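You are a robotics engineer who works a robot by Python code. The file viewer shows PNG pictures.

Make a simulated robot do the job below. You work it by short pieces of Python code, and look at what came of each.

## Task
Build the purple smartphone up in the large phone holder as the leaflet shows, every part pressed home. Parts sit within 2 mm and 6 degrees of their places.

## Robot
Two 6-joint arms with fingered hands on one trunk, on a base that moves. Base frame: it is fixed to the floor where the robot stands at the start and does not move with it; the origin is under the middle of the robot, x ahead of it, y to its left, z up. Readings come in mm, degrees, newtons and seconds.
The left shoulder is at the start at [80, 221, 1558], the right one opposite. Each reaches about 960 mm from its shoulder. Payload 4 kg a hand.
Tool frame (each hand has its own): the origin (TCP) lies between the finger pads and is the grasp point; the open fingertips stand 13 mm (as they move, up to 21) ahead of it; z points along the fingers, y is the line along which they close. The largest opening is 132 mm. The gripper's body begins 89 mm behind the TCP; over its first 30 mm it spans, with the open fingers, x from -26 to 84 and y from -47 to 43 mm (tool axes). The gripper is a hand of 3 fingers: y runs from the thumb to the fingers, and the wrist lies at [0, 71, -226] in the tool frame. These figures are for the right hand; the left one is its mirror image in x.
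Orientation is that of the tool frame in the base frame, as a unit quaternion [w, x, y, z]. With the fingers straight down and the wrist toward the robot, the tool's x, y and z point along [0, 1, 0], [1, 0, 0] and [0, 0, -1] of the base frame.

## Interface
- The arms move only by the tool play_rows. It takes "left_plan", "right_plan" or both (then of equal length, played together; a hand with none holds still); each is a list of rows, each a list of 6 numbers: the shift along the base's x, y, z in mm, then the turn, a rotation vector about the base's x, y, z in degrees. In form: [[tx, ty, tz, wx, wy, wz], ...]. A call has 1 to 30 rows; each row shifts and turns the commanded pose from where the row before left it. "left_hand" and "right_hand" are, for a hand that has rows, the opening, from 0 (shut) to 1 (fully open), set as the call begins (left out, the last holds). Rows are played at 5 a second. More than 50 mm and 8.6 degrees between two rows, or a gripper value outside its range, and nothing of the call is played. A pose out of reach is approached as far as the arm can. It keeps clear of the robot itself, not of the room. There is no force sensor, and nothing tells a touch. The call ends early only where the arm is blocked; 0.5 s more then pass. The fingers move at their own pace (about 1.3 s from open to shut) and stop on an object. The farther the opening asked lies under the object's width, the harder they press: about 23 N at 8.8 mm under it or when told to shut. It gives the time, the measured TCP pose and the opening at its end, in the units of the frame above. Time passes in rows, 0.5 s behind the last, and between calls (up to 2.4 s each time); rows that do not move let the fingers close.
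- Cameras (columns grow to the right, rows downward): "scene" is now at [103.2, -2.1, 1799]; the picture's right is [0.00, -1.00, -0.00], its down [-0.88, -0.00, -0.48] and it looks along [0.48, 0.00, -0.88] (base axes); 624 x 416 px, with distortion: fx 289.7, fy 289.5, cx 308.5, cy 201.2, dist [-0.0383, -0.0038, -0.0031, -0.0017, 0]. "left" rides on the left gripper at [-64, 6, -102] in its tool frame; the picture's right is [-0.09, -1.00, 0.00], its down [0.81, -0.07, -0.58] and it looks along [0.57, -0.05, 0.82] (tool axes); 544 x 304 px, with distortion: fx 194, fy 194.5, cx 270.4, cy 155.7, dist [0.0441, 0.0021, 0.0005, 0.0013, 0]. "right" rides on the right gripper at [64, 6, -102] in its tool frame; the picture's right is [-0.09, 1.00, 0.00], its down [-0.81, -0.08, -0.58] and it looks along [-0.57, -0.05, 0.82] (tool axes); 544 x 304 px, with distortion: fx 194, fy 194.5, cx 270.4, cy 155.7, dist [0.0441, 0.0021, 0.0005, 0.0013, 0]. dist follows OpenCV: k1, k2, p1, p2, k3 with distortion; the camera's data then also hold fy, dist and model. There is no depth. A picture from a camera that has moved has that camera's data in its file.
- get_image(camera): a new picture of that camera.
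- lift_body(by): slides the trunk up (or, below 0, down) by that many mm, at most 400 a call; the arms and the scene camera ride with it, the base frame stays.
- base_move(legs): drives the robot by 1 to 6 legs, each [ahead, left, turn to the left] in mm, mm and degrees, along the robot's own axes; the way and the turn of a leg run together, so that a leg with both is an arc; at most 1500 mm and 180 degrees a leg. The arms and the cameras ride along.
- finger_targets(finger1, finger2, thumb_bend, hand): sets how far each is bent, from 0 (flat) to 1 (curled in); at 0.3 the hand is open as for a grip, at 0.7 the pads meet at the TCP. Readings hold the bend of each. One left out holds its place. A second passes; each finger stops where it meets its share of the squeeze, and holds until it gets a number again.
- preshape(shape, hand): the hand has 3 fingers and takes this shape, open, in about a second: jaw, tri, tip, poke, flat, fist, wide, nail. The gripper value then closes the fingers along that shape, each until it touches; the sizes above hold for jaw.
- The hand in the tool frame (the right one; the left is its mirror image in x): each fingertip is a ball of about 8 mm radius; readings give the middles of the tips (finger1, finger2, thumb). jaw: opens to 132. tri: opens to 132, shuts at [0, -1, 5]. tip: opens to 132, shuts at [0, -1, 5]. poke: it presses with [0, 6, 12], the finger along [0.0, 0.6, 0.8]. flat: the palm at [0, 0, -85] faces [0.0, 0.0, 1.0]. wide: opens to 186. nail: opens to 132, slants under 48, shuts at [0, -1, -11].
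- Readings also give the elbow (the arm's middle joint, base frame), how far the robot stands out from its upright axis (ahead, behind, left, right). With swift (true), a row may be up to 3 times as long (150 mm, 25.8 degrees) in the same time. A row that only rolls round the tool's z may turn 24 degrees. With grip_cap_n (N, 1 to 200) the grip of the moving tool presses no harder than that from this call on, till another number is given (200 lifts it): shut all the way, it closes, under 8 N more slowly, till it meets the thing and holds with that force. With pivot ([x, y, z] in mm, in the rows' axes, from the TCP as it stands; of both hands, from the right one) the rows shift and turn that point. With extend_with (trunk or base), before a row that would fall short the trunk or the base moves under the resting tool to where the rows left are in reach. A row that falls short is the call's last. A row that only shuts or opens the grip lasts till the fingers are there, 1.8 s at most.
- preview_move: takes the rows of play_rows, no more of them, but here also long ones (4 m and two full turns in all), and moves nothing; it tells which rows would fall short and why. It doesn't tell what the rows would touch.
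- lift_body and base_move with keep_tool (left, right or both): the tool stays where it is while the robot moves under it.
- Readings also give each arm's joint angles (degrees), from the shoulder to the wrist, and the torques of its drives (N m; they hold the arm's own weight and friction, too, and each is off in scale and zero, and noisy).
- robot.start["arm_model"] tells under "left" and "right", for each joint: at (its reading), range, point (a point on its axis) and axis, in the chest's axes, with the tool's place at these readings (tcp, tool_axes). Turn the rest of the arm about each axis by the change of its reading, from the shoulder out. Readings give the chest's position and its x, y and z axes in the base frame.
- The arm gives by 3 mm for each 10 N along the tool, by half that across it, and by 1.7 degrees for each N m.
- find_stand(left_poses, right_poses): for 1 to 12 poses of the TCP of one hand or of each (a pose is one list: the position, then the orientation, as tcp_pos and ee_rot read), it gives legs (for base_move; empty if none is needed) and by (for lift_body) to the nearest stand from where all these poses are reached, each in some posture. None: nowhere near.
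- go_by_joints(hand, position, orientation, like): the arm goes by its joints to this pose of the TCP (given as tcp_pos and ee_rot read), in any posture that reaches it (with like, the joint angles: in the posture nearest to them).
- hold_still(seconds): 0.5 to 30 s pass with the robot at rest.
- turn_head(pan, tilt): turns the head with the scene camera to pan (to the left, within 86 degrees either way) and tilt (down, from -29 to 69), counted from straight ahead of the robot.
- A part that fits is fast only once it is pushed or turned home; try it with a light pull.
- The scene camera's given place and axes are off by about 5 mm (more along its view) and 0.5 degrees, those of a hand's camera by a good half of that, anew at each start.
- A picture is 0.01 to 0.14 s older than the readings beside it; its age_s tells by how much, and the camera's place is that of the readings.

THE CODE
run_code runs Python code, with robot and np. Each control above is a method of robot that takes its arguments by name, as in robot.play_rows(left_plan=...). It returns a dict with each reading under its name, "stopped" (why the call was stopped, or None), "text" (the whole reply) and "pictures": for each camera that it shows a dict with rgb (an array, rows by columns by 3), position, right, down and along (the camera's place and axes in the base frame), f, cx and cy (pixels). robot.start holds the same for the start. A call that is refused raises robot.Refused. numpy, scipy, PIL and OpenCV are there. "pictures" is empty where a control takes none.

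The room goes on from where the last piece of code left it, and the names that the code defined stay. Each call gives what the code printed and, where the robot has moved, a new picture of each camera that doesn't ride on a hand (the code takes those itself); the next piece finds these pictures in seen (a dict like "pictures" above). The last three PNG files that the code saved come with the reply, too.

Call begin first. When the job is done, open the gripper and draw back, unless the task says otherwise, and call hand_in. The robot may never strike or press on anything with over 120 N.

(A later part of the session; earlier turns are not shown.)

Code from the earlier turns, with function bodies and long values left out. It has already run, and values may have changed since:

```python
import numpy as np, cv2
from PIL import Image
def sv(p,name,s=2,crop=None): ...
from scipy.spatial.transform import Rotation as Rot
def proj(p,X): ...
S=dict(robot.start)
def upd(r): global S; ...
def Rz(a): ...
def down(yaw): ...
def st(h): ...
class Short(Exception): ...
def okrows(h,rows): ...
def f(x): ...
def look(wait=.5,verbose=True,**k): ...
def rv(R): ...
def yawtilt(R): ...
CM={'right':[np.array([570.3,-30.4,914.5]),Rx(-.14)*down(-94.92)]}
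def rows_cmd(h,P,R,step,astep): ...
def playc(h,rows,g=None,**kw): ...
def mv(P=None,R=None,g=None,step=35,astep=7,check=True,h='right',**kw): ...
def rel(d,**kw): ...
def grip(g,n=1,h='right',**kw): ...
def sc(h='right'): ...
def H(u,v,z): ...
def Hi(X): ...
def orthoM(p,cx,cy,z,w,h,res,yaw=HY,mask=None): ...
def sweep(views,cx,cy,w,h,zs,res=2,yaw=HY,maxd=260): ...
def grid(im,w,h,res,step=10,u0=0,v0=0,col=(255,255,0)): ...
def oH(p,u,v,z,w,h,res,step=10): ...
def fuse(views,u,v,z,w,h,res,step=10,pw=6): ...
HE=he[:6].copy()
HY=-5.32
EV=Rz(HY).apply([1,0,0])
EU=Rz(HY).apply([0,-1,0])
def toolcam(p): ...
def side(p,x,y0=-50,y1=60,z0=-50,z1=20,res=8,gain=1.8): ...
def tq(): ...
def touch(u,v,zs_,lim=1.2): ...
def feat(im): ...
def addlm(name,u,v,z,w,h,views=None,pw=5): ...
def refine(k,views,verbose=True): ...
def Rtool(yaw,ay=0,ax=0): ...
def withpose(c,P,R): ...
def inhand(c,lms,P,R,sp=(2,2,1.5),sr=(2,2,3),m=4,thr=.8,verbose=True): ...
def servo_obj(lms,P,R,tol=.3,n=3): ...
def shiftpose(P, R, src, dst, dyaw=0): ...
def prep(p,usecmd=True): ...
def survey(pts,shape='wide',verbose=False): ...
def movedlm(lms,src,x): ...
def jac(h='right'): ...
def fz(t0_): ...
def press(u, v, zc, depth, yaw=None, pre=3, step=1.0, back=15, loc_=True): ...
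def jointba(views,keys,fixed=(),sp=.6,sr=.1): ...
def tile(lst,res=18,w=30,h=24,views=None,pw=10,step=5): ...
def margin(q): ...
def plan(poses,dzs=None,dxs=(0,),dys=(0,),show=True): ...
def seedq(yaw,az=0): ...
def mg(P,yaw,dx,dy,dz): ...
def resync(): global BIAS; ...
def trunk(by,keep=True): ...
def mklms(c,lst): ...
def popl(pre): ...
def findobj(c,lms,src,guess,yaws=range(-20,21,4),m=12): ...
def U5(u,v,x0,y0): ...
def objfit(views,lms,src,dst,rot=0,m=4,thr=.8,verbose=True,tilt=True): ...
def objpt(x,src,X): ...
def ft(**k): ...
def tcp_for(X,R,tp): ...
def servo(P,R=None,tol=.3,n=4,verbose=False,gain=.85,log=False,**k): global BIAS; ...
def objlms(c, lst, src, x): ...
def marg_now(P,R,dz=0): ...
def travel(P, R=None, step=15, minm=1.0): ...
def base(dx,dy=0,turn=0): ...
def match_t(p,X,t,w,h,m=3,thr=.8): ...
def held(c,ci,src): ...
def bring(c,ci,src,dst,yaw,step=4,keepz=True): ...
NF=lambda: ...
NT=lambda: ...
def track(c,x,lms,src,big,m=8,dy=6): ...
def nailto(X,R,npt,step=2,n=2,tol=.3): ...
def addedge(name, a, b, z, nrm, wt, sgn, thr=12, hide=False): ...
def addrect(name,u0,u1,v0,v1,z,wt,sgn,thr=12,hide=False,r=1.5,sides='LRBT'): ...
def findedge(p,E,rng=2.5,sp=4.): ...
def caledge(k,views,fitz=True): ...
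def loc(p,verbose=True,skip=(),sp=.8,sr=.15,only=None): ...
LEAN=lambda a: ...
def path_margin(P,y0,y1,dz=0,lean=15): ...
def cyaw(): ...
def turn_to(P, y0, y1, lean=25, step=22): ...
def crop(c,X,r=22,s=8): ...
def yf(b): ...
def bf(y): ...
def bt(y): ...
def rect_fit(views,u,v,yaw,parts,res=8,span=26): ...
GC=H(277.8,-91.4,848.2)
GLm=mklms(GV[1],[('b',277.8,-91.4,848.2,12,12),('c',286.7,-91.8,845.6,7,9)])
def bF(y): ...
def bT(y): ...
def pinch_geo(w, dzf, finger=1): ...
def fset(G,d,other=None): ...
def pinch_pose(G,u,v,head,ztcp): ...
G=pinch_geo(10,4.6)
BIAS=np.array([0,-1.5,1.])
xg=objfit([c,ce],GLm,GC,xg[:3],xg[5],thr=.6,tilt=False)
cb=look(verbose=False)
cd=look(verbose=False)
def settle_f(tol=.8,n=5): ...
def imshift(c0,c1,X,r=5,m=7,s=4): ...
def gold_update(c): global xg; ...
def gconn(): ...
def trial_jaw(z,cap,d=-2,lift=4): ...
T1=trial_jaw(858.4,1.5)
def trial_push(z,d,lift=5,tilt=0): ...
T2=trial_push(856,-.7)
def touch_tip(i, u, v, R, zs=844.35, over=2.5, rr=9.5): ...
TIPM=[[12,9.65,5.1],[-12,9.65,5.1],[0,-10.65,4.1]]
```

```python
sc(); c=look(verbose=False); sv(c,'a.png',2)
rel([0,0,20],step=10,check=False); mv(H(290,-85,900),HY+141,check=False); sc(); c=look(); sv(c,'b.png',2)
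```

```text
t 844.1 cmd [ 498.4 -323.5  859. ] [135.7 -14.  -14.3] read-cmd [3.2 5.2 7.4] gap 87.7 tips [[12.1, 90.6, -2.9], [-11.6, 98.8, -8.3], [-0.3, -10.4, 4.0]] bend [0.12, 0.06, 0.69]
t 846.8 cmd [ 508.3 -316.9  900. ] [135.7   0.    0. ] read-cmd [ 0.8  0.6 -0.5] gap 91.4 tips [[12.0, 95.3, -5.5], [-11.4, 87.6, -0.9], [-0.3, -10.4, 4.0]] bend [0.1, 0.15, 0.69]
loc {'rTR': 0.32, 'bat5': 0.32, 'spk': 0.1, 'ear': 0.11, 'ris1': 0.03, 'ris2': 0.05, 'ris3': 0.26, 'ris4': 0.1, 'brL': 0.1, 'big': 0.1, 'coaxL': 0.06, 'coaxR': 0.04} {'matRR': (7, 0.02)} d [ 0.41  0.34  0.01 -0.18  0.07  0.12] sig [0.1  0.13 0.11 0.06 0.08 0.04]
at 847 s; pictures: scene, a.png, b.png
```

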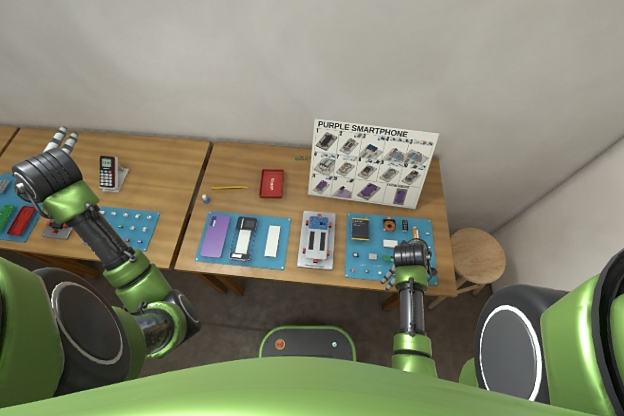

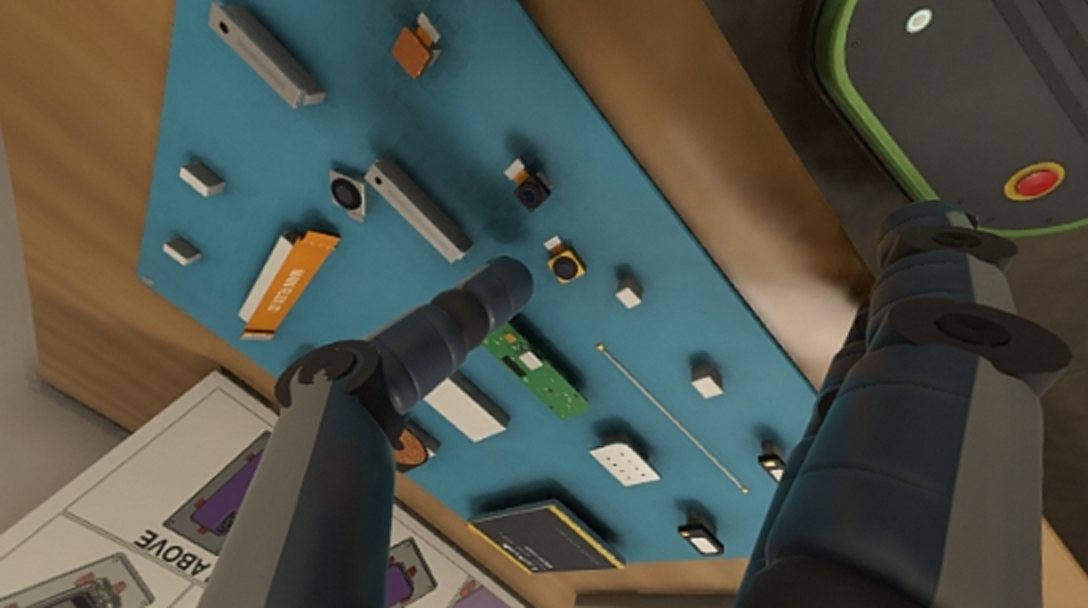

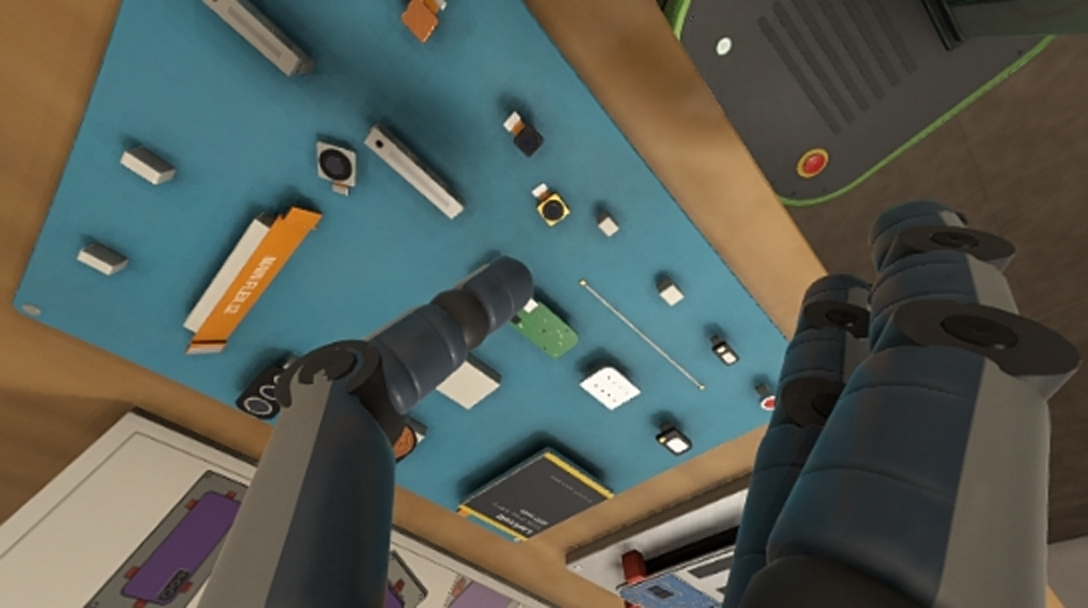

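```python
def tipshift(c0,c1,tp,r=13):
    return imshift(c0,c1,c0['Pc']+c0['Rcor'].apply(tp),r=r,m=5)[:2]
for nm,(a,b) in dict(t2=(cb,cd),t3=T1[1:],t4=T2[1:],t4b=T2[:2]).items():
    print(nm,'finger',tipshift(a,b,[12,20,-5],9),'thumb',tipshift(a,b,[0,-22,-6],9))
def drawballs(c,tips,s=10,r=30):
    X0=c['Pc']+c['Rcor'].apply([6,0,8]); im=(255*(crop(c,X0,r,s)/255.)**.6).astype(np.uint8).copy(); uv0=proj(c,X0)[0]
    for tp,rr in tips:
        X=c['Pc']+c['Rcor'].apply(tp); d=X-c['position']; d/=np.linalg.norm(d); a=np.cross(d,[0,0,1.]); a/=np.linalg.norm(a); b=np.cross(d,a)
        for t in np.linspace(0,2*np.pi,48):
            q=(proj(c,X+rr*(a*np.cos(t)+b*np.sin(t)))[0]-uv0+r)*s; cv2.circle(im,(int(q[0]),int(q[1])),1,(255,0,0),-1)
    return im
Image.fromarray(np.hstack([drawballs(T2[1],[([12,9.4,5.2],8),([0,-10.5,4.1],9)]),drawballs(T1[1],[([12,8.2,5.2],8),([0,-9.4,4.1],9)])])).save('a.png')
print(HE.round(2))
```

```text
t2 finger (array([0., 0.]), 0.99) thumb (array([0., 0.]), 0.99)
t3 finger (array([-0.25,  0.25]), 0.99) thumb (array([0.25, 0.  ]), 0.99)
t4 finger (array([0., 0.]), 0.99) thumb (array([ 1.75, -0.25]), 0.98)
t4b finger (array([-0.5 ,  0.25]), 0.99) thumb (array([-1.75,  0.25]), 0.98)
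[-2.19  1.05  0.76  0.12  0.1   0.05]
at 847 s; pictures: a.png
```

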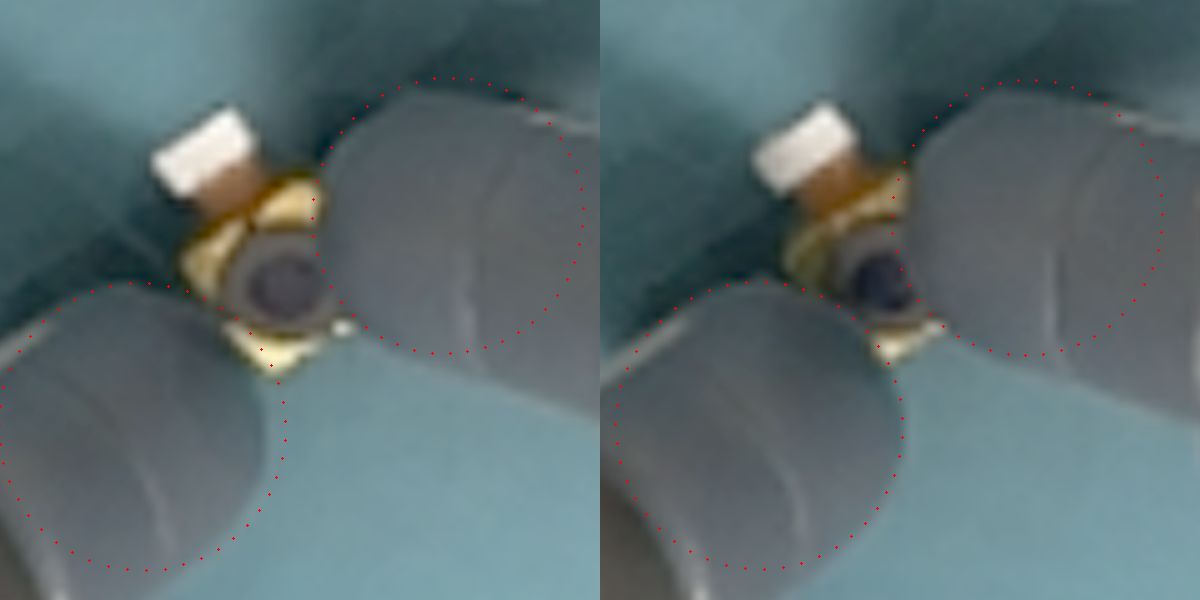

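```python
playc('right',[[0.]*6],grip_cap_n=200); fset(G,3,.12); settle_f()
def trial_jaw(z,cap,b=.76,lift=4):
    playc('right',[[0.]*6],grip_cap_n=30); fset(G,3,.12)
    P,R=pinch_pose(G,*Hi(xg[:3])[:2],180-2+xg[5],z+3); mv(P+BIAS,R); c=servo(P,R,n=1); gold_update(c)
    P,R=pinch_pose(G,*Hi(xg[:3])[:2],180-2+xg[5],z); mv(P+BIAS,R,step=1.5,check=False); playc('right',[[0.]*6],grip_cap_n=cap)
    ca=look(verbose=False); ft(finger1=b,thumb_bend=b,finger2=.12); settle_f(); cb=look(verbose=False,wait=0); t1=S['right_fingertips']
    rel([0,0,lift],step=2); cd=look(verbose=False)
    print('z',[round(c['Pc'][2],2) for c in (ca,cb,cd)],t1,S['right_fingertips'],'shift',imshift(cb,cd,gconn()))
    return [ca,cb,cd]
T1=trial_jaw(858.3,3)
Image.fromarray(np.hstack([crop(c,H(289,-92.7,848),24,8) for c in T1])).save('a.png')
```

```text
bend [0.54, 0.1, 0.67] tips [[11.8, 33.0, 10.0], [-11.9, 92.0, -3.9], [0.2, -13.6, 4.6]] gap 33.8
bend [0.67, 0.08, 0.67] tips [[12.0, 13.0, 5.0], [-12.2, 94.7, -6.1], [0.2, -13.6, 4.6]] gap 14.6
servo [284.69, -89.71, 860.83] [144.31, -0.19, -0.07] err [0.41 0.56 0.47] n 9 bias [ 0.6 -1.1  1.7]
objfit n 2 centre [289.28 -92.82 848.47] rot(u,v,z) [-0.    0.   -3.89] rms 0.01
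bend [0.72, 0.2, 0.69] tips [[12.4, 4.9, 2.9], [-12.0, 82.9, 2.5], [0.1, -9.5, 3.1]] gap 3.9
z [np.float64(858.68), np.float64(858.68), np.float64(862.86)] [[11.5, 5.6, 2.2], [-11.5, 84.2, -0.1], [0.5, -7.7, 2.7]] [[12.4, 3.7, 2.5], [-11.5, 84.2, -0.1], [0.5, -7.7, 2.7]] shift (array([0., 0.]), 0.95, array([ 0. , -2.3]))
at 860 s; pictures: scene, a.png
```

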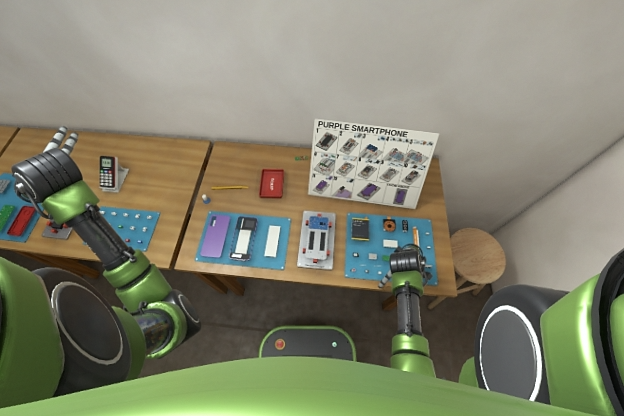

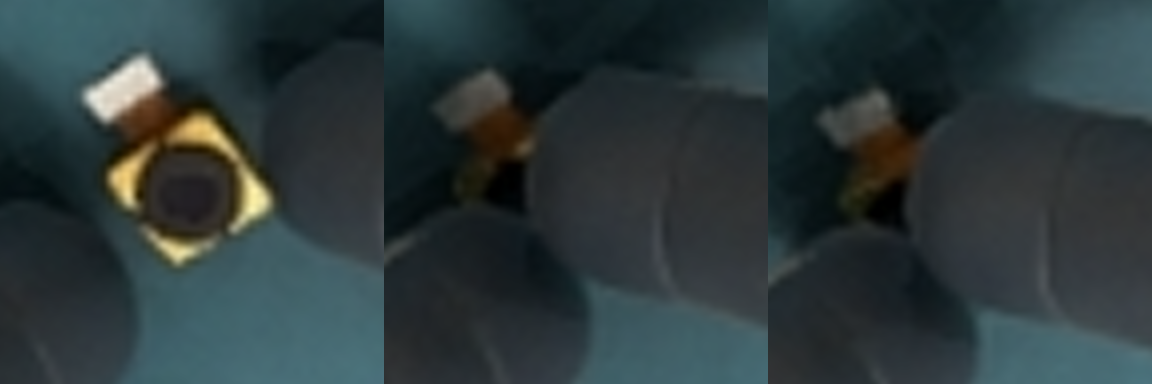

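```python
cs=[T1[2]]
for i in range(3):
    upd(robot.hold_still(seconds=2.5)); c=look(verbose=False,wait=0); cs.append(c); print(S['time'],Hi(c['Pc']).round(2),S['right_fingertips'],imshift(T1[2],c,gconn()+[0,0,3.5]+EV*2))
Image.fromarray((255*(np.hstack([crop(c,H(289,-92.7,851),22,9) for c in cs])/255.)**.55).astype(np.uint8)).save('a.png')
```

```text
862.7 [283.7  -89.23 862.91] [[12.4, 3.7, 2.5], [-11.5, 84.2, -0.1], [0.5, -7.7, 2.7]] (array([0., 0.]), 1.0, array([ 0. , -0.1]))
865.2 [283.71 -89.23 862.9 ] [[12.4, 3.7, 2.5], [-11.5, 84.2, -0.1], [0.5, -7.7, 2.7]] (array([0., 0.]), 1.0, array([ 0.1, -0.1]))
867.7 [283.72 -89.22 862.89] [[12.4, 3.7, 2.5], [-11.5, 84.2, -0.1], [0.5, -7.7, 2.7]] (array([0., 0.]), 1.0, array([ 0.1, -0.1]))
at 868 s; pictures: scene, a.png
```

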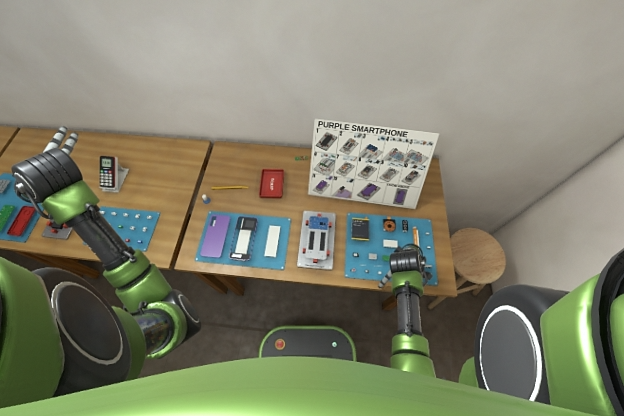

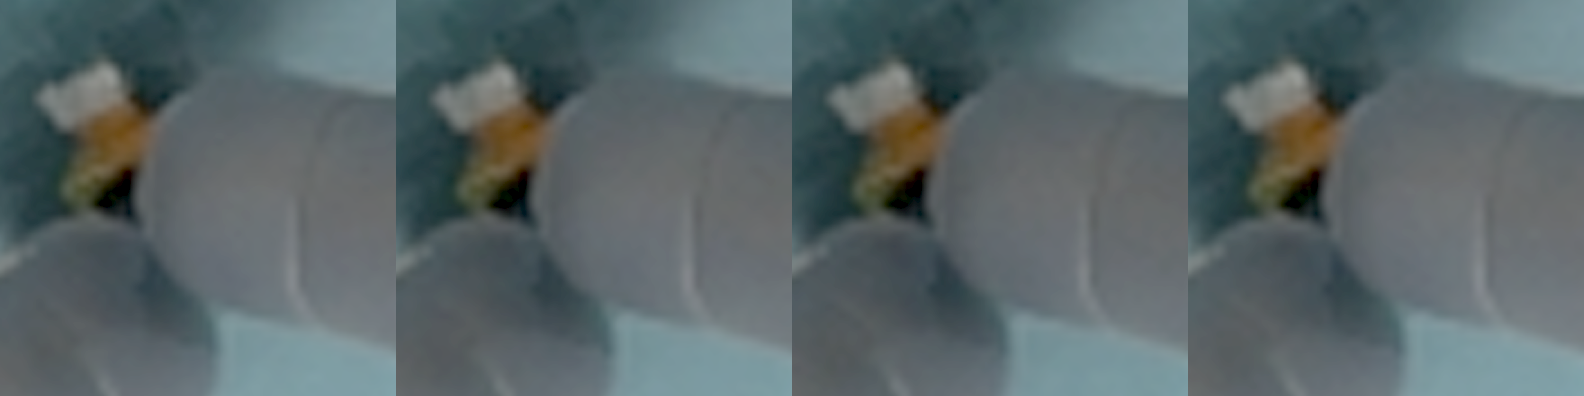

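```python
rel([0,0,8],step=3); c=look(verbose=False); print(Hi(c['Pc']).round(2),imshift(T1[2],c,gconn()+[0,0,3.5]+EV*2))
def gam(im,g=.55): return (255*(im/255.)**g).astype(np.uint8)
q=withpose(c,T1[1]['Pc'],T1[1]['Rcor'])
Image.fromarray(np.hstack([grid(gam(oH(p,293,-92,845.6,24,22,22,0)),24,22,22,2,293,-92) for p in (T1[0],T1[1],q)])).save('a.png')
sv(gam(c['rgb'],.8),'b.png',2)
```

```text
[284.15 -89.53 870.67] (array([-0.25, -0.25]), 0.59, array([ 0.9, -4.1]))
at 869 s; pictures: scene, a.png, b.png
```

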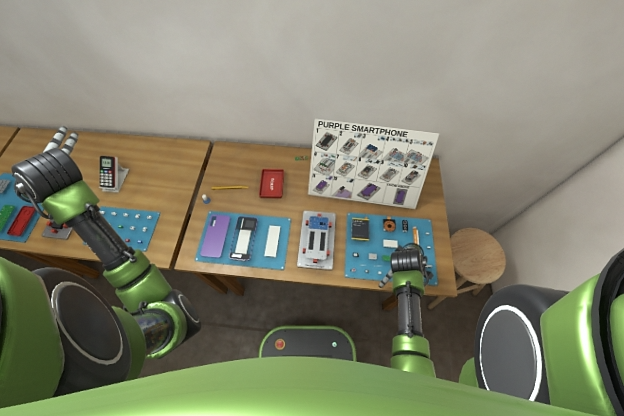

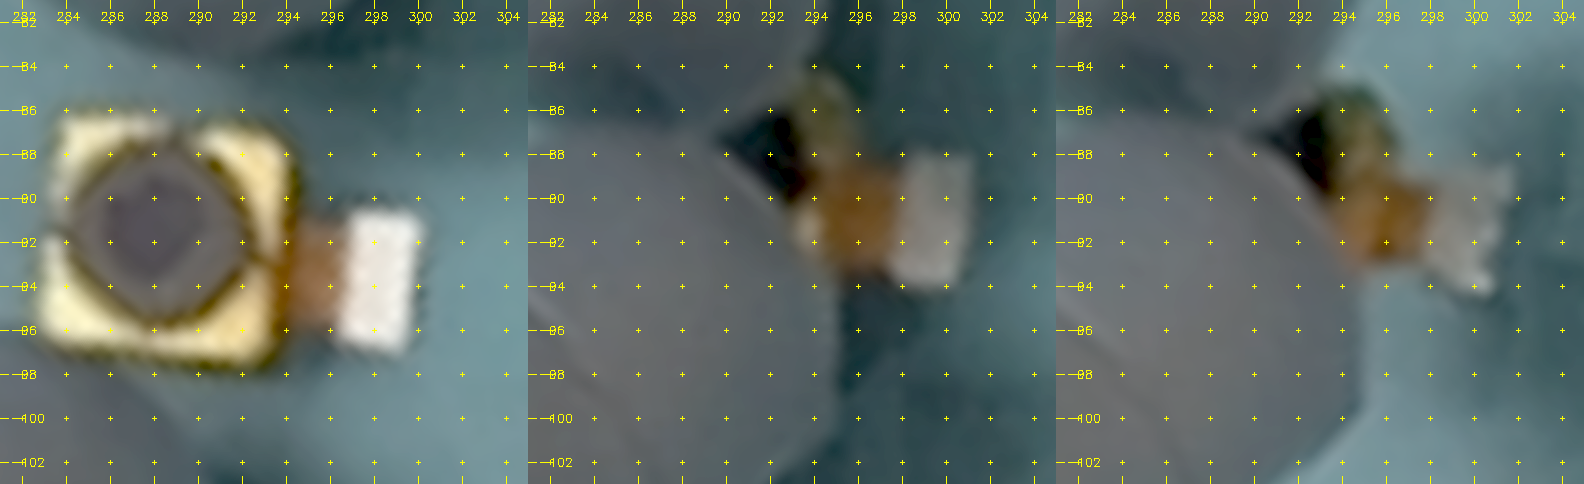

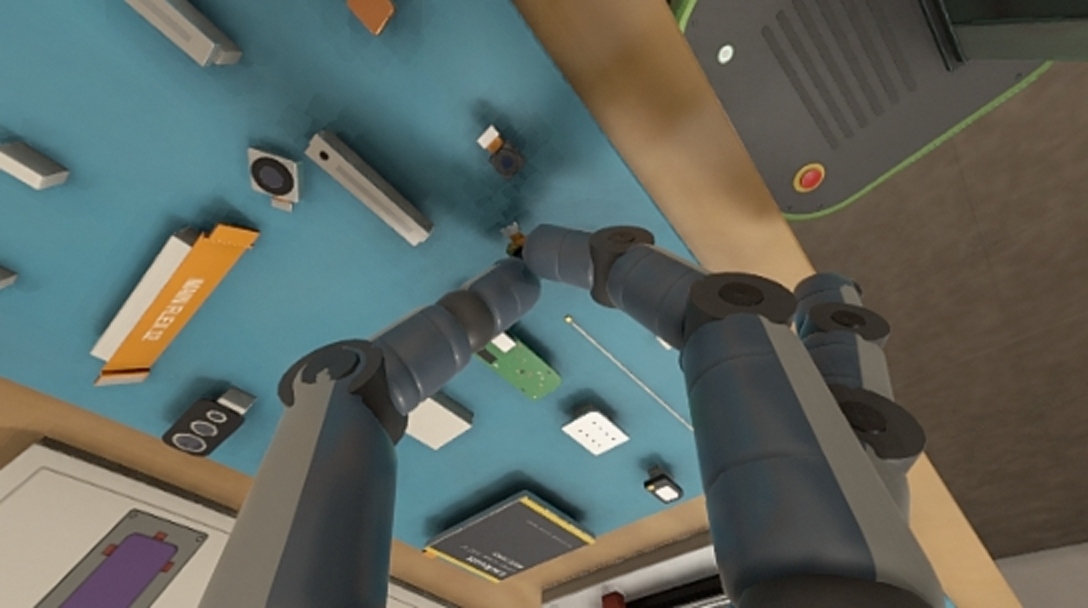

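```python
cg=T1[1]; src=H(290.4,-90.3,844.35); 
PT,RT_=shiftpose(cg['Pc'],cg['Rcor'],src,H(-22.8,52.4,868.05),6.5); RT_=down(yawtilt(RT_)[0]); print(Hi(PT),yawtilt(RT_)-[HY,0,0])
ref=c
mv(H(284,-89,900),step=10)
print(okrows('right',rows_cmd('right',PT+[0,0,20],RT_,30,8))[0], okrows('right',rows_cmd('right',PT,RT_,30,8))[0])
mv(PT+[0,0,20],RT_,step=15,astep=2); st('right')
c=servo(PT+[0,0,10],RT_,n=2); sv(gam(c['rgb'],.8),'a.png',2)
Image.fromarray(np.hstack([gam(crop(p,p['Pc']+p['Rcor'].apply([8,0,12]),24,10)) for p in (ref,c)])).save('b.png'); print(S['right_fingertips'])
```

```text
[-29.61348919  52.96320412 882.38412574] [150.3272887   0.          0.       ]
True True
right t 875.5 [674.  -10.9 902.1] rv [  0.1  -0.1 145. ] gap 1.8 J [-32.3, 15.8, 0.0, 62.9, -40.1, -66.8, -100.2] chestz 1582.2
servo [-29.48, 53.14, 892.23] [150.34, -0.0, 0.12] err [-0.16  0.15  0.15] n 11 bias [ 0.7 -1.2  1.2]
[[11.5, 5.9, 1.8], [-11.8, 90.9, -2.6], [0.5, -7.7, 2.7]]
at 878 s; pictures: scene, a.png, b.png
```

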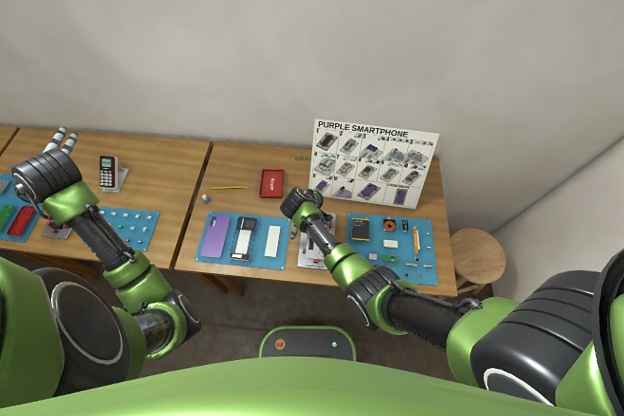

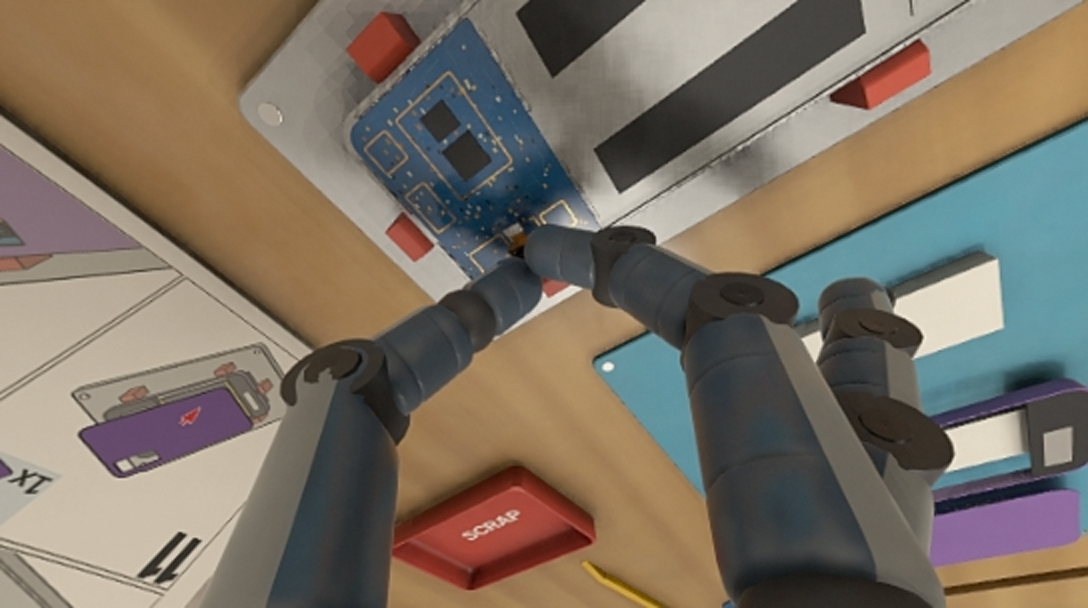

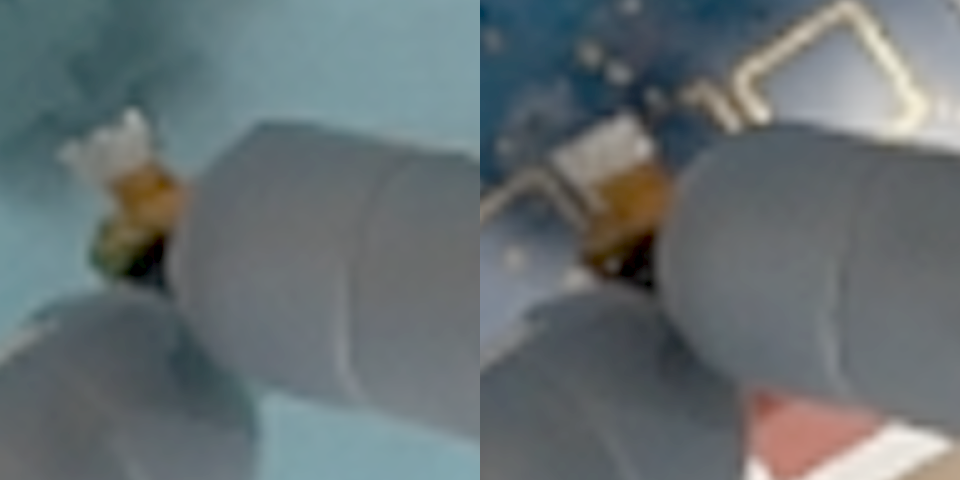

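```python
mv(PT+[0,0,2.5]+BIAS,RT_,step=3,check=False); c=servo(PT+[0,0,2.5],RT_,n=1)
mv(PT+[0,0,.3]+BIAS,RT_,step=1,check=False); ca=look(verbose=False); print(Hi(ca['Pc']).round(2))
fset(G,3,.12); cb=look(verbose=False); rel([0,0,10],step=4); cc=look(verbose=False)
TG=H(-22.8,52.4,868.05+3.85)
P_,y_=findobj(cc,GLm,GC,TG,range(-20,21,4),5); x=objfit([cb,cc],GLm,GC,P_,y_,thr=.5,tilt=False)
Image.fromarray(np.hstack([grid(gam(oH(p,-20,52.4,z,30,30,17,0),.7),30,30,17,5,-20,52.4) for p,z in ((ca,869.3),(cb,869.3),(cc,871.3))])).save('a.png')
```

```text
servo [-29.65, 52.96, 884.78] [150.36, -0.03, 0.15] err [-0.   -0.04  0.1 ] n 11 bias [ 0.7 -1.3  1.7]
[-29.52  52.9  883.31]
bend [0.68, 0.13, 0.66] tips [[12.0, 11.9, 3.5], [-12.7, 90.8, -4.0], [0.4, -15.7, 4.0]] gap 14.5
findobj 0.88 -4 [-22.4  50.9 871.9]
objfit n 4 centre [-22.59  50.89 871.54] rot(u,v,z) [ 0.    0.   -3.63] rms 0.03
at 886 s; pictures: scene, a.png
```

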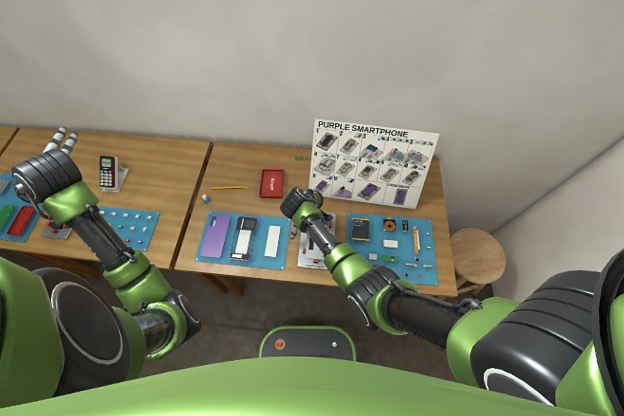

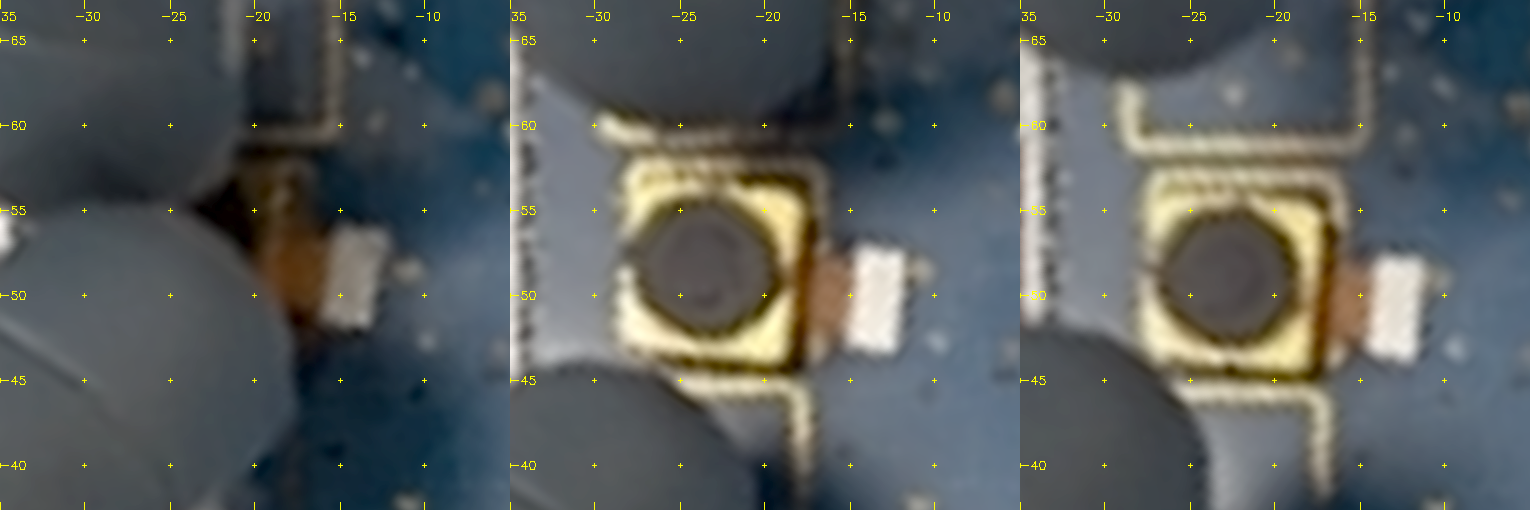

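```python
def tipc(i): 
    T=np.array(S['right_fingertips'][i],float); T[0]=(12,-12,0)[i]; T[2]=(5.1,5.1,4.1)[i]; return T
def nudge(i,R,start,d,zt,trk,goal,step=.7,maxn=10,zup=8):
    # tip i starts at (u,v), moves along d (u,v) till goal(x) is true; trk(c,x) tracks the part
    tp=tipc(i); tp[2]=0; d=np.array(d,float)/np.linalg.norm(d); D=EU*d[0]+EV*d[1]
    P=tcp_for(H(*start,zt),R,tp); mv(P+BIAS+[0,0,zup],R); mv(P+BIAS+[0,0,1.5],R,step=3,check=False); c=servo(P+[0,0,1.5],R,n=1); mv(P+BIAS,R,step=1,check=False)
    x=None
    for k in range(maxn):
        mv(CM['right'][0]+D*step,check=False); c=look(verbose=False,wait=0); print('  tip',Hi(c['Pc']+c['Rcor'].apply(tp)).round(2),end=' '); x=trk(c)
        if x is None or goal(x): break
    mv(CM['right'][0]-D*2,check=False); rel([0,0,zup],step=4,check=False); c=look(verbose=False); return c,trk(c)
xg=x.copy()
def trk_g(c):
    global xg
    x=objfit([c],GLm,GC,np.r_[xg[:2],871.7],xg[5],thr=.5,tilt=False)
    if x is not None: xg=x
    return x
c,x=nudge(0,RT_,(-19.4,38),(0,1),882.7,trk_g,lambda x:Hi(x[:3])[1]>52.0)
Image.fromarray(grid(gam(oH(c,-20,52.4,871.3,30,30,17,0),.7),30,30,17,5,-20,52.4)).save('a.png')
```

```text
servo [-23.51, 55.45, 884.07] [150.36, 0.03, 0.12] err [-0.22 -0.1   0.13] n 13 bias [ 0.4 -1.5  2.2]
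  tip [-19.27  38.02 882.66] objfit n 2 centre [-22.46  50.81 871.93] rot(u,v,z) [ 0.    0.   -3.39] rms 0.01
  tip [-19.28  38.49 882.77] objfit n 2 centre [-22.34  50.76 872.17] rot(u,v,z) [ 0.    0.   -3.31] rms 0.01
  tip [-19.33  39.46 882.99] objfit n 2 centre [-22.44  50.59 872.04] rot(u,v,z) [ 0.    0.   -1.89] rms 0.01
  tip [-19.33  40.93 883.28] objfit n 2 centre [-22.85  50.9  870.92] rot(u,v,z) [ 0.   -0.   -0.85] rms 0.02
  tip [-19.49  42.02 882.82] objfit n 2 centre [-23.1   51.99 870.7 ] rot(u,v,z) [-0.   -0.   -0.88] rms 0.03
  tip [-19.38  41.96 882.81] objfit n 1 centre [-22.71  51.87 871.64] rot(u,v,z) [-0.    0.   -0.94] rms 0.0
  tip [-19.43  42.87 883.01] objfit n 2 centre [-23.13  52.98 870.64] rot(u,v,z) [-0.   -0.   -0.69] rms 0.03
objfit n 2 centre [-22.92  53.05 871.13] rot(u,v,z) [-0.   -0.   -2.27] rms 0.02
at 897 s; pictures: scene, a.png
```

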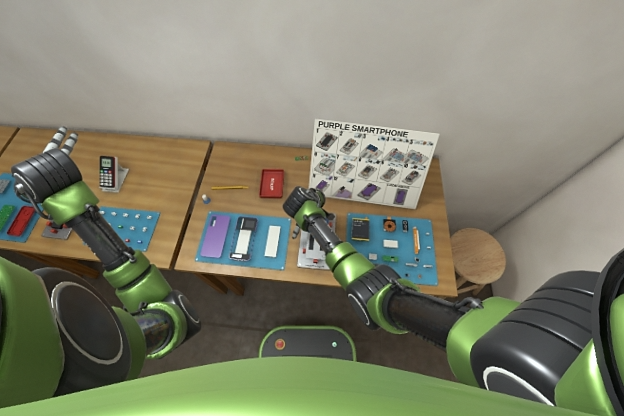

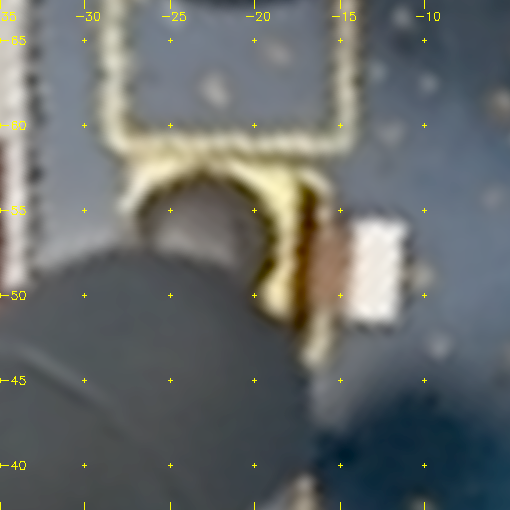

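```python
def press_tip(i,R,u,v,ztop,depth=5,inward=1.,watch=None):
    playc('right',[[0.]*6],grip_cap_n=200)
    tp=tipc(i); tp[2]=14.; tp[1]-=inward*(1 if i<2 else -1)
    P=tcp_for(H(u,v,ztop),R,tp); mv(P+BIAS+[0,0,7],R); mv(P+BIAS+[0,0,2],R,step=3,check=False); c=servo(P+[0,0,2],R,n=2); t0_=tq(); out=[c]; b=CM['right'][0]-c['Pc']
    for d in np.arange(0,depth+.1,1.25):
        mv(P+b-[0,0,d],step=1.3,check=False); c=look(verbose=False,wait=0,sp=2.5); out.append(c)
        print(' d',d,(Hi(c['Pc'])-Hi(P)).round(2),c['nfid'],'F',round(fz(t0_),1),S['right_fingertips'][i], '' if watch is None else imshift(out[0],c,watch,r=4)[::2])
    upd(robot.hold_still(seconds=.5)); mv(P+b+[0,0,10],step=4,check=False); return out
o=press_tip(0,RT_,-22.7,52.6,872.3,6.25,watch=H(-13.8,52,869.3))
fset(G,6,.12); mv(PT+BIAS+[0,0,10]); c=look(verbose=False); trk_g(c)
Image.fromarray(grid(gam(oH(c,-20,52.4,871.3,30,30,17,0),.7),30,30,17,5,-20,52.4)).save('a.png')
```

```text
servo [-27.53, 69.76, 888.74] [150.38, 0.03, 0.12] err [-0.82 -0.27 -0.44] n 13 bias [ 0.2 -1.4  2. ]
 d 0.0 [-0.07 -0.43  0.68] 12 F -0.4 [12.1, 13.0, 5.5] (array([-1.5,  2.5]), array([-1.3,  2.4]))
 d 1.25 [-0.24 -0.19  0.01] 13 F 1.2 [12.1, 13.0, 5.5] (array([-1.25,  2.5 ]), array([-1.1,  2.4]))
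 d 2.5 [-0.52 -0.59 -0.05] 13 F 3.9 [12.1, 13.0, 5.5] (array([-1.5,  2.5]), array([-1.9,  2.4]))
 d 3.75 [-0.64 -0.5  -0.27] 13 F 5.1 [12.1, 13.0, 5.5] (array([-2. ,  2.5]), array([-1.9,  2.3]))
 d 5.0 [-0.39  0.02 -0.31] 13 F 6.5 [12.1, 13.0, 5.5] (array([-1.  ,  2.75]), array([-1. ,  2.2]))
 d 6.25 [-0.93 -0.71 -0.2 ] 13 F 7.8 [11.7, 12.4, 5.1] (array([-2.75,  2.5 ]), array([-2.5,  2.1]))
bend [0.65, 0.11, 0.65] tips [[12.2, 15.9, 4.6], [-11.9, 92.8, -4.2], [-1.0, -16.9, 4.4]] gap 20.0
objfit n 2 centre [-22.87  52.72 871.57] rot(u,v,z) [-0.    0.   -3.49] rms 0.0
at 910 s; pictures: scene, a.png
```

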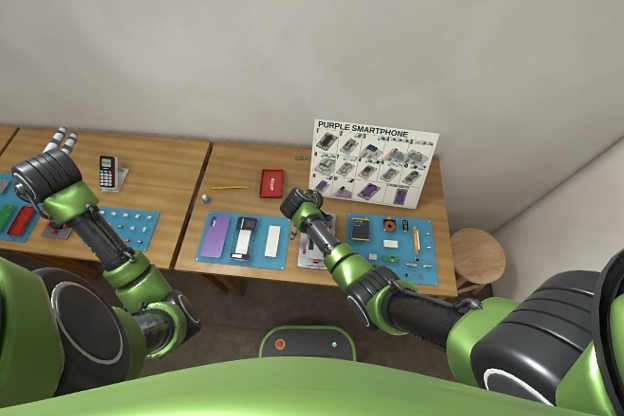

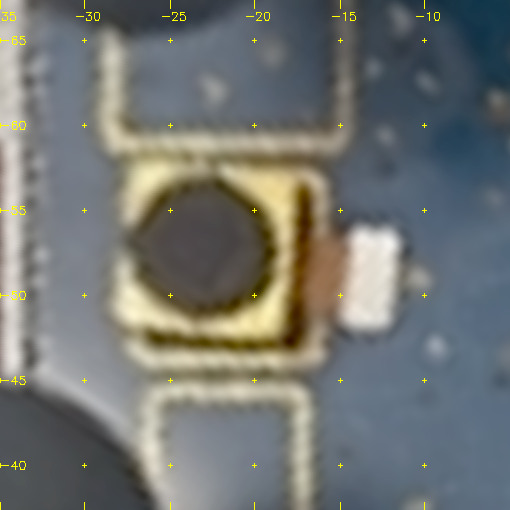

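```python
fset(G,3,.12)
c,x=nudge(0,RT_,(-12.3,43.0),(0,1),882.2,trk_g,lambda x:x[5]>1.0,step=.6,maxn=8)
fset(G,6,.12); mv(PT+BIAS+[0,0,10]); c=look(verbose=False); trk_g(c)
Image.fromarray(grid(gam(oH(c,-20,52.4,871.3,30,30,17,0),.7),30,30,17,5,-20,52.4)).save('a.png')
```

```text
bend [0.67, 0.11, 0.67] tips [[11.6, 11.9, 5.0], [-11.9, 92.8, -4.2], [0.4, -13.7, 3.9]] gap 15.2
servo [-16.58, 59.32, 883.73] [150.38, -0.05, -0.05] err [-0.02  0.26 -0.03] n 14 bias [ 0.2 -1.3  2. ]
  tip [-11.86  42.99 882.05] objfit n 2 centre [-20.29  51.33 876.6 ] rot(u,v,z) [ 0.    0.   13.34] rms 0.1
objfit n 1 centre [-22.43  50.45 871.91] rot(u,v,z) [-0.    0.   13.04] rms 0.0
bend [0.65, 0.11, 0.65] tips [[12.2, 16.4, 5.2], [-11.9, 92.8, -4.2], [-0.1, -17.8, 4.4]] gap 20.4
objfit n 2 centre [-22.88  52.64 871.8 ] rot(u,v,z) [-0.   0.  -3.6] rms 0.02
at 918 s; pictures: scene, a.png
```

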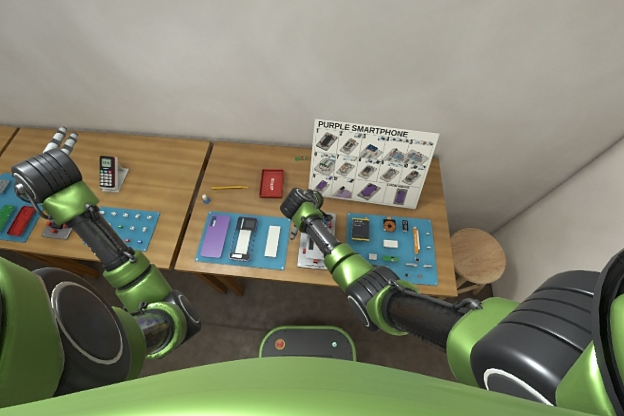

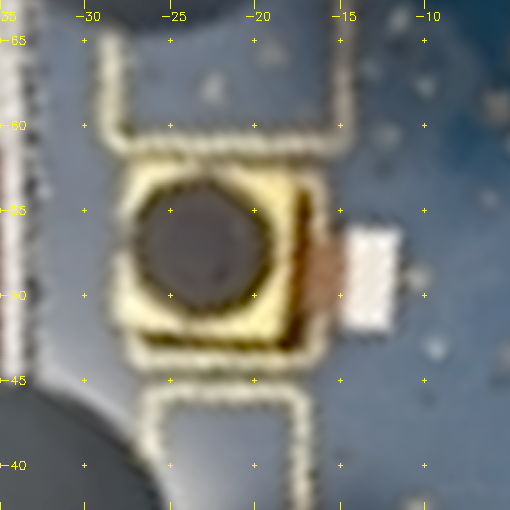

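```python
def push_blind(i,R,start,end,zt,zup=8,step=.7):
    tp=tipc(i); tp[2]=0; P=tcp_for(H(*start,zt),R,tp); D=H(*end,zt)-H(*start,zt)
    mv(P+BIAS+[0,0,zup],R); mv(P+BIAS+[0,0,1.5],R,step=3,check=False); c=servo(P+[0,0,1.5],R,n=1); mv(P+BIAS,R,step=1,check=False); t0_=tq()
    mv(CM['right'][0]+D,step=step,check=False); c=look(verbose=False); print('  tip',Hi(c['Pc']+c['Rcor'].apply(tp)).round(2),S['right_fingertips'][i],(tq()-t0_).round(1))
    mv(CM['right'][0]-D/np.linalg.norm(D)*2,check=False); rel([0,0,zup],step=4,check=False); return c
def showg():
    mv(PT+BIAS+[0,0,10]-EU*3); c=look(verbose=False); trk_g(c)
    Image.fromarray(grid(gam(oH(c,-20,52.4,871.3,30,30,17,0),.7),30,30,17,5,-20,52.4)).save('a.png')
c=push_blind(0,RT_,(-12.3,42.5),(-12.3,46.8),882.2); showg()
```

```text
servo [-14.35, 62.8, 883.63] [150.45, -0.12, 0.05] err [-0.08  0.27  0.07] n 14 bias [ 0.1 -1.1  2. ]
  tip [-12.14  46.08 882.01] [11.2, 17.3, 4.9] [-0.2 -0.2  0.9  0.9  0.   0.1 -0.1]
objfit n 2 centre [-22.64  53.02 871.38] rot(u,v,z) [-0.    0.   -3.87] rms 0.01
at 927 s; pictures: scene, a.png
```

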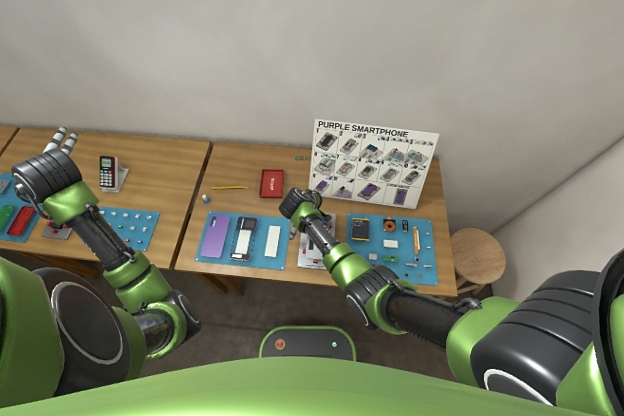

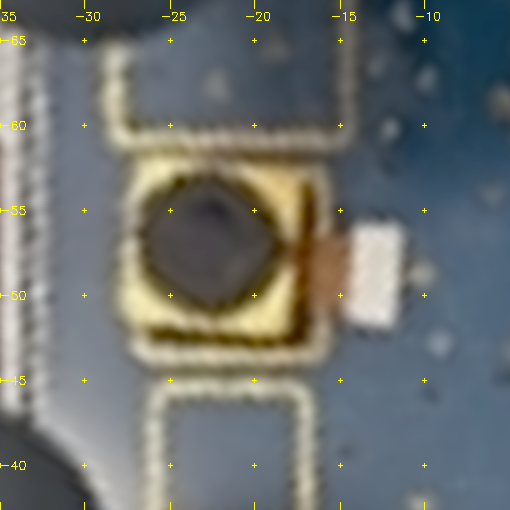

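```python
x0=xg.copy()
c,x=nudge(2,RT_,(-26.3,66.0),(0,-1),882.7,trk_g,lambda x:x[5]>0.5 or Hi(x[:3])[1]<51.6,step=.6,maxn=8)
print(S['right_fingertips']); showg()
```

```text
servo [-35.31, 51.13, 884.04] [150.44, -0.2, 0.07] err [ 0.05 -0.6   0.16] n 12 bias [ 0.2 -1.4  2.4]
  tip [-26.52  65.14 882.63] objfit n 2 centre [-22.65  52.9  871.32] rot(u,v,z) [ 0.   -0.   -2.68] rms 0.01
  tip [-26.58  64.83 882.66] objfit n 2 centre [-22.71  53.04 871.03] rot(u,v,z) [-0.    0.   -3.13] rms 0.02
  tip [-26.32  63.97 882.74] objfit n 1 centre [-22.58  52.8  871.66] rot(u,v,z) [-0.    0.   -3.27] rms 0.0
  tip [-26.36  63.71 882.8 ] objfit n 1 centre [-22.54  52.81 871.7 ] rot(u,v,z) [ 0.   -0.   -3.26] rms 0.0
  tip [-26.13  62.9  882.86] objfit n 1 centre [-22.56  52.8  871.7 ] rot(u,v,z) [-0.    0.   -3.27] rms 0.0
  tip [-26.09  62.22 883.11] objfit n 1 centre [-22.56  52.77 871.7 ] rot(u,v,z) [-0.    0.   -3.29] rms 0.0
  tip [-26.04  61.53 883.3 ] objfit n 1 centre [-22.58  52.6  871.68] rot(u,v,z) [-0.   0.  -3.4] rms 0.0
  tip [-26.59  60.89 883.47] objfit n 1 centre [-22.61  52.34 871.67] rot(u,v,z) [-0.    0.   -3.56] rms 0.0
objfit n 2 centre [-22.64  52.75 871.28] rot(u,v,z) [-0.    0.   -4.48] rms 0.01
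[[12.1, 16.5, 4.7], [-11.9, 92.8, -4.2], [0.4, -17.8, 4.6]]
objfit n 2 centre [-22.71  52.7  871.17] rot(u,v,z) [ 0.   -0.   -3.47] rms 0.01
at 937 s; pictures: scene, a.png
```

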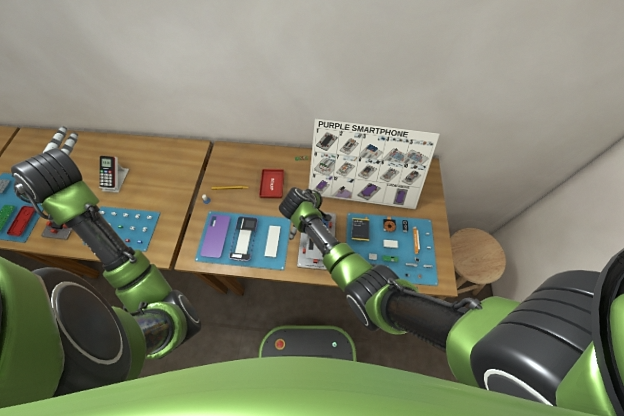

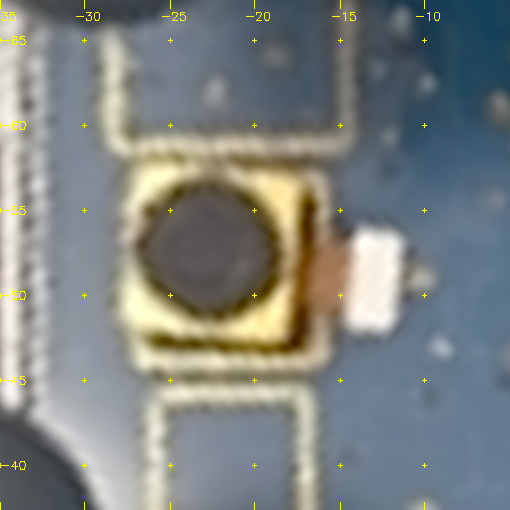

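```python
playc('right',[[0.]*6],grip_cap_n=200); mv(H(-25,52,905))
ft(finger1=.15,finger2=.15,thumb_bend=.15); settle_f()
V=[]
for du,dv,y,ay in [(0,0,150,0),(-12,0,170,0),(-15,5,150,20),(-15,10,130,20),(-20,0,170,20)]:
    R=Rtool(HY+y,ay if Rtool(HY+y,ay).apply([64,6,-102])[2]>102 else -ay)
    try: mv(H(-22.8+du,52.4+dv,888+ay*.3),R); V.append(look(verbose=False))
    except Short as e: print('short')
print([c['nfid'] for c in V],[ (Hi(c['position'])).round(0).tolist() for c in V])
print('body',sweep(V,*H(-22.8,52.6,0)[:2],9,9,np.arange(869,875,.2),res=4))
Image.fromarray(np.hstack([grid(gam(fuse(V,-20,52.4,z,26,26,24,0),.8),26,26,24,2,-20,52.4) for z in (868.05,871.3)])).save('a.png')
Image.fromarray(np.hstack([grid(gam(oH(c,-20,52.4,871.3,24,24,13,0),.8),24,24,13,5,-20,52.4) for c in V])).save('b.png')
```

```text
bend [0.3, 0.15, 0.28] tips [[12.0, 72.8, 2.8], [-11.9, 88.4, -2.6], [-0.2, -82.9, 0.6]] gap 143.5
short
[15, 14, 17, 17] [[26.0, 15.0, 987.0], [23.0, 35.0, 988.0], [-19.0, 39.0, 1006.0], [-18.0, 41.0, 1007.0]]
body (np.float64(872.0000000000007), 4, 0.81)
at 948 s; pictures: scene, a.png, b.png
```

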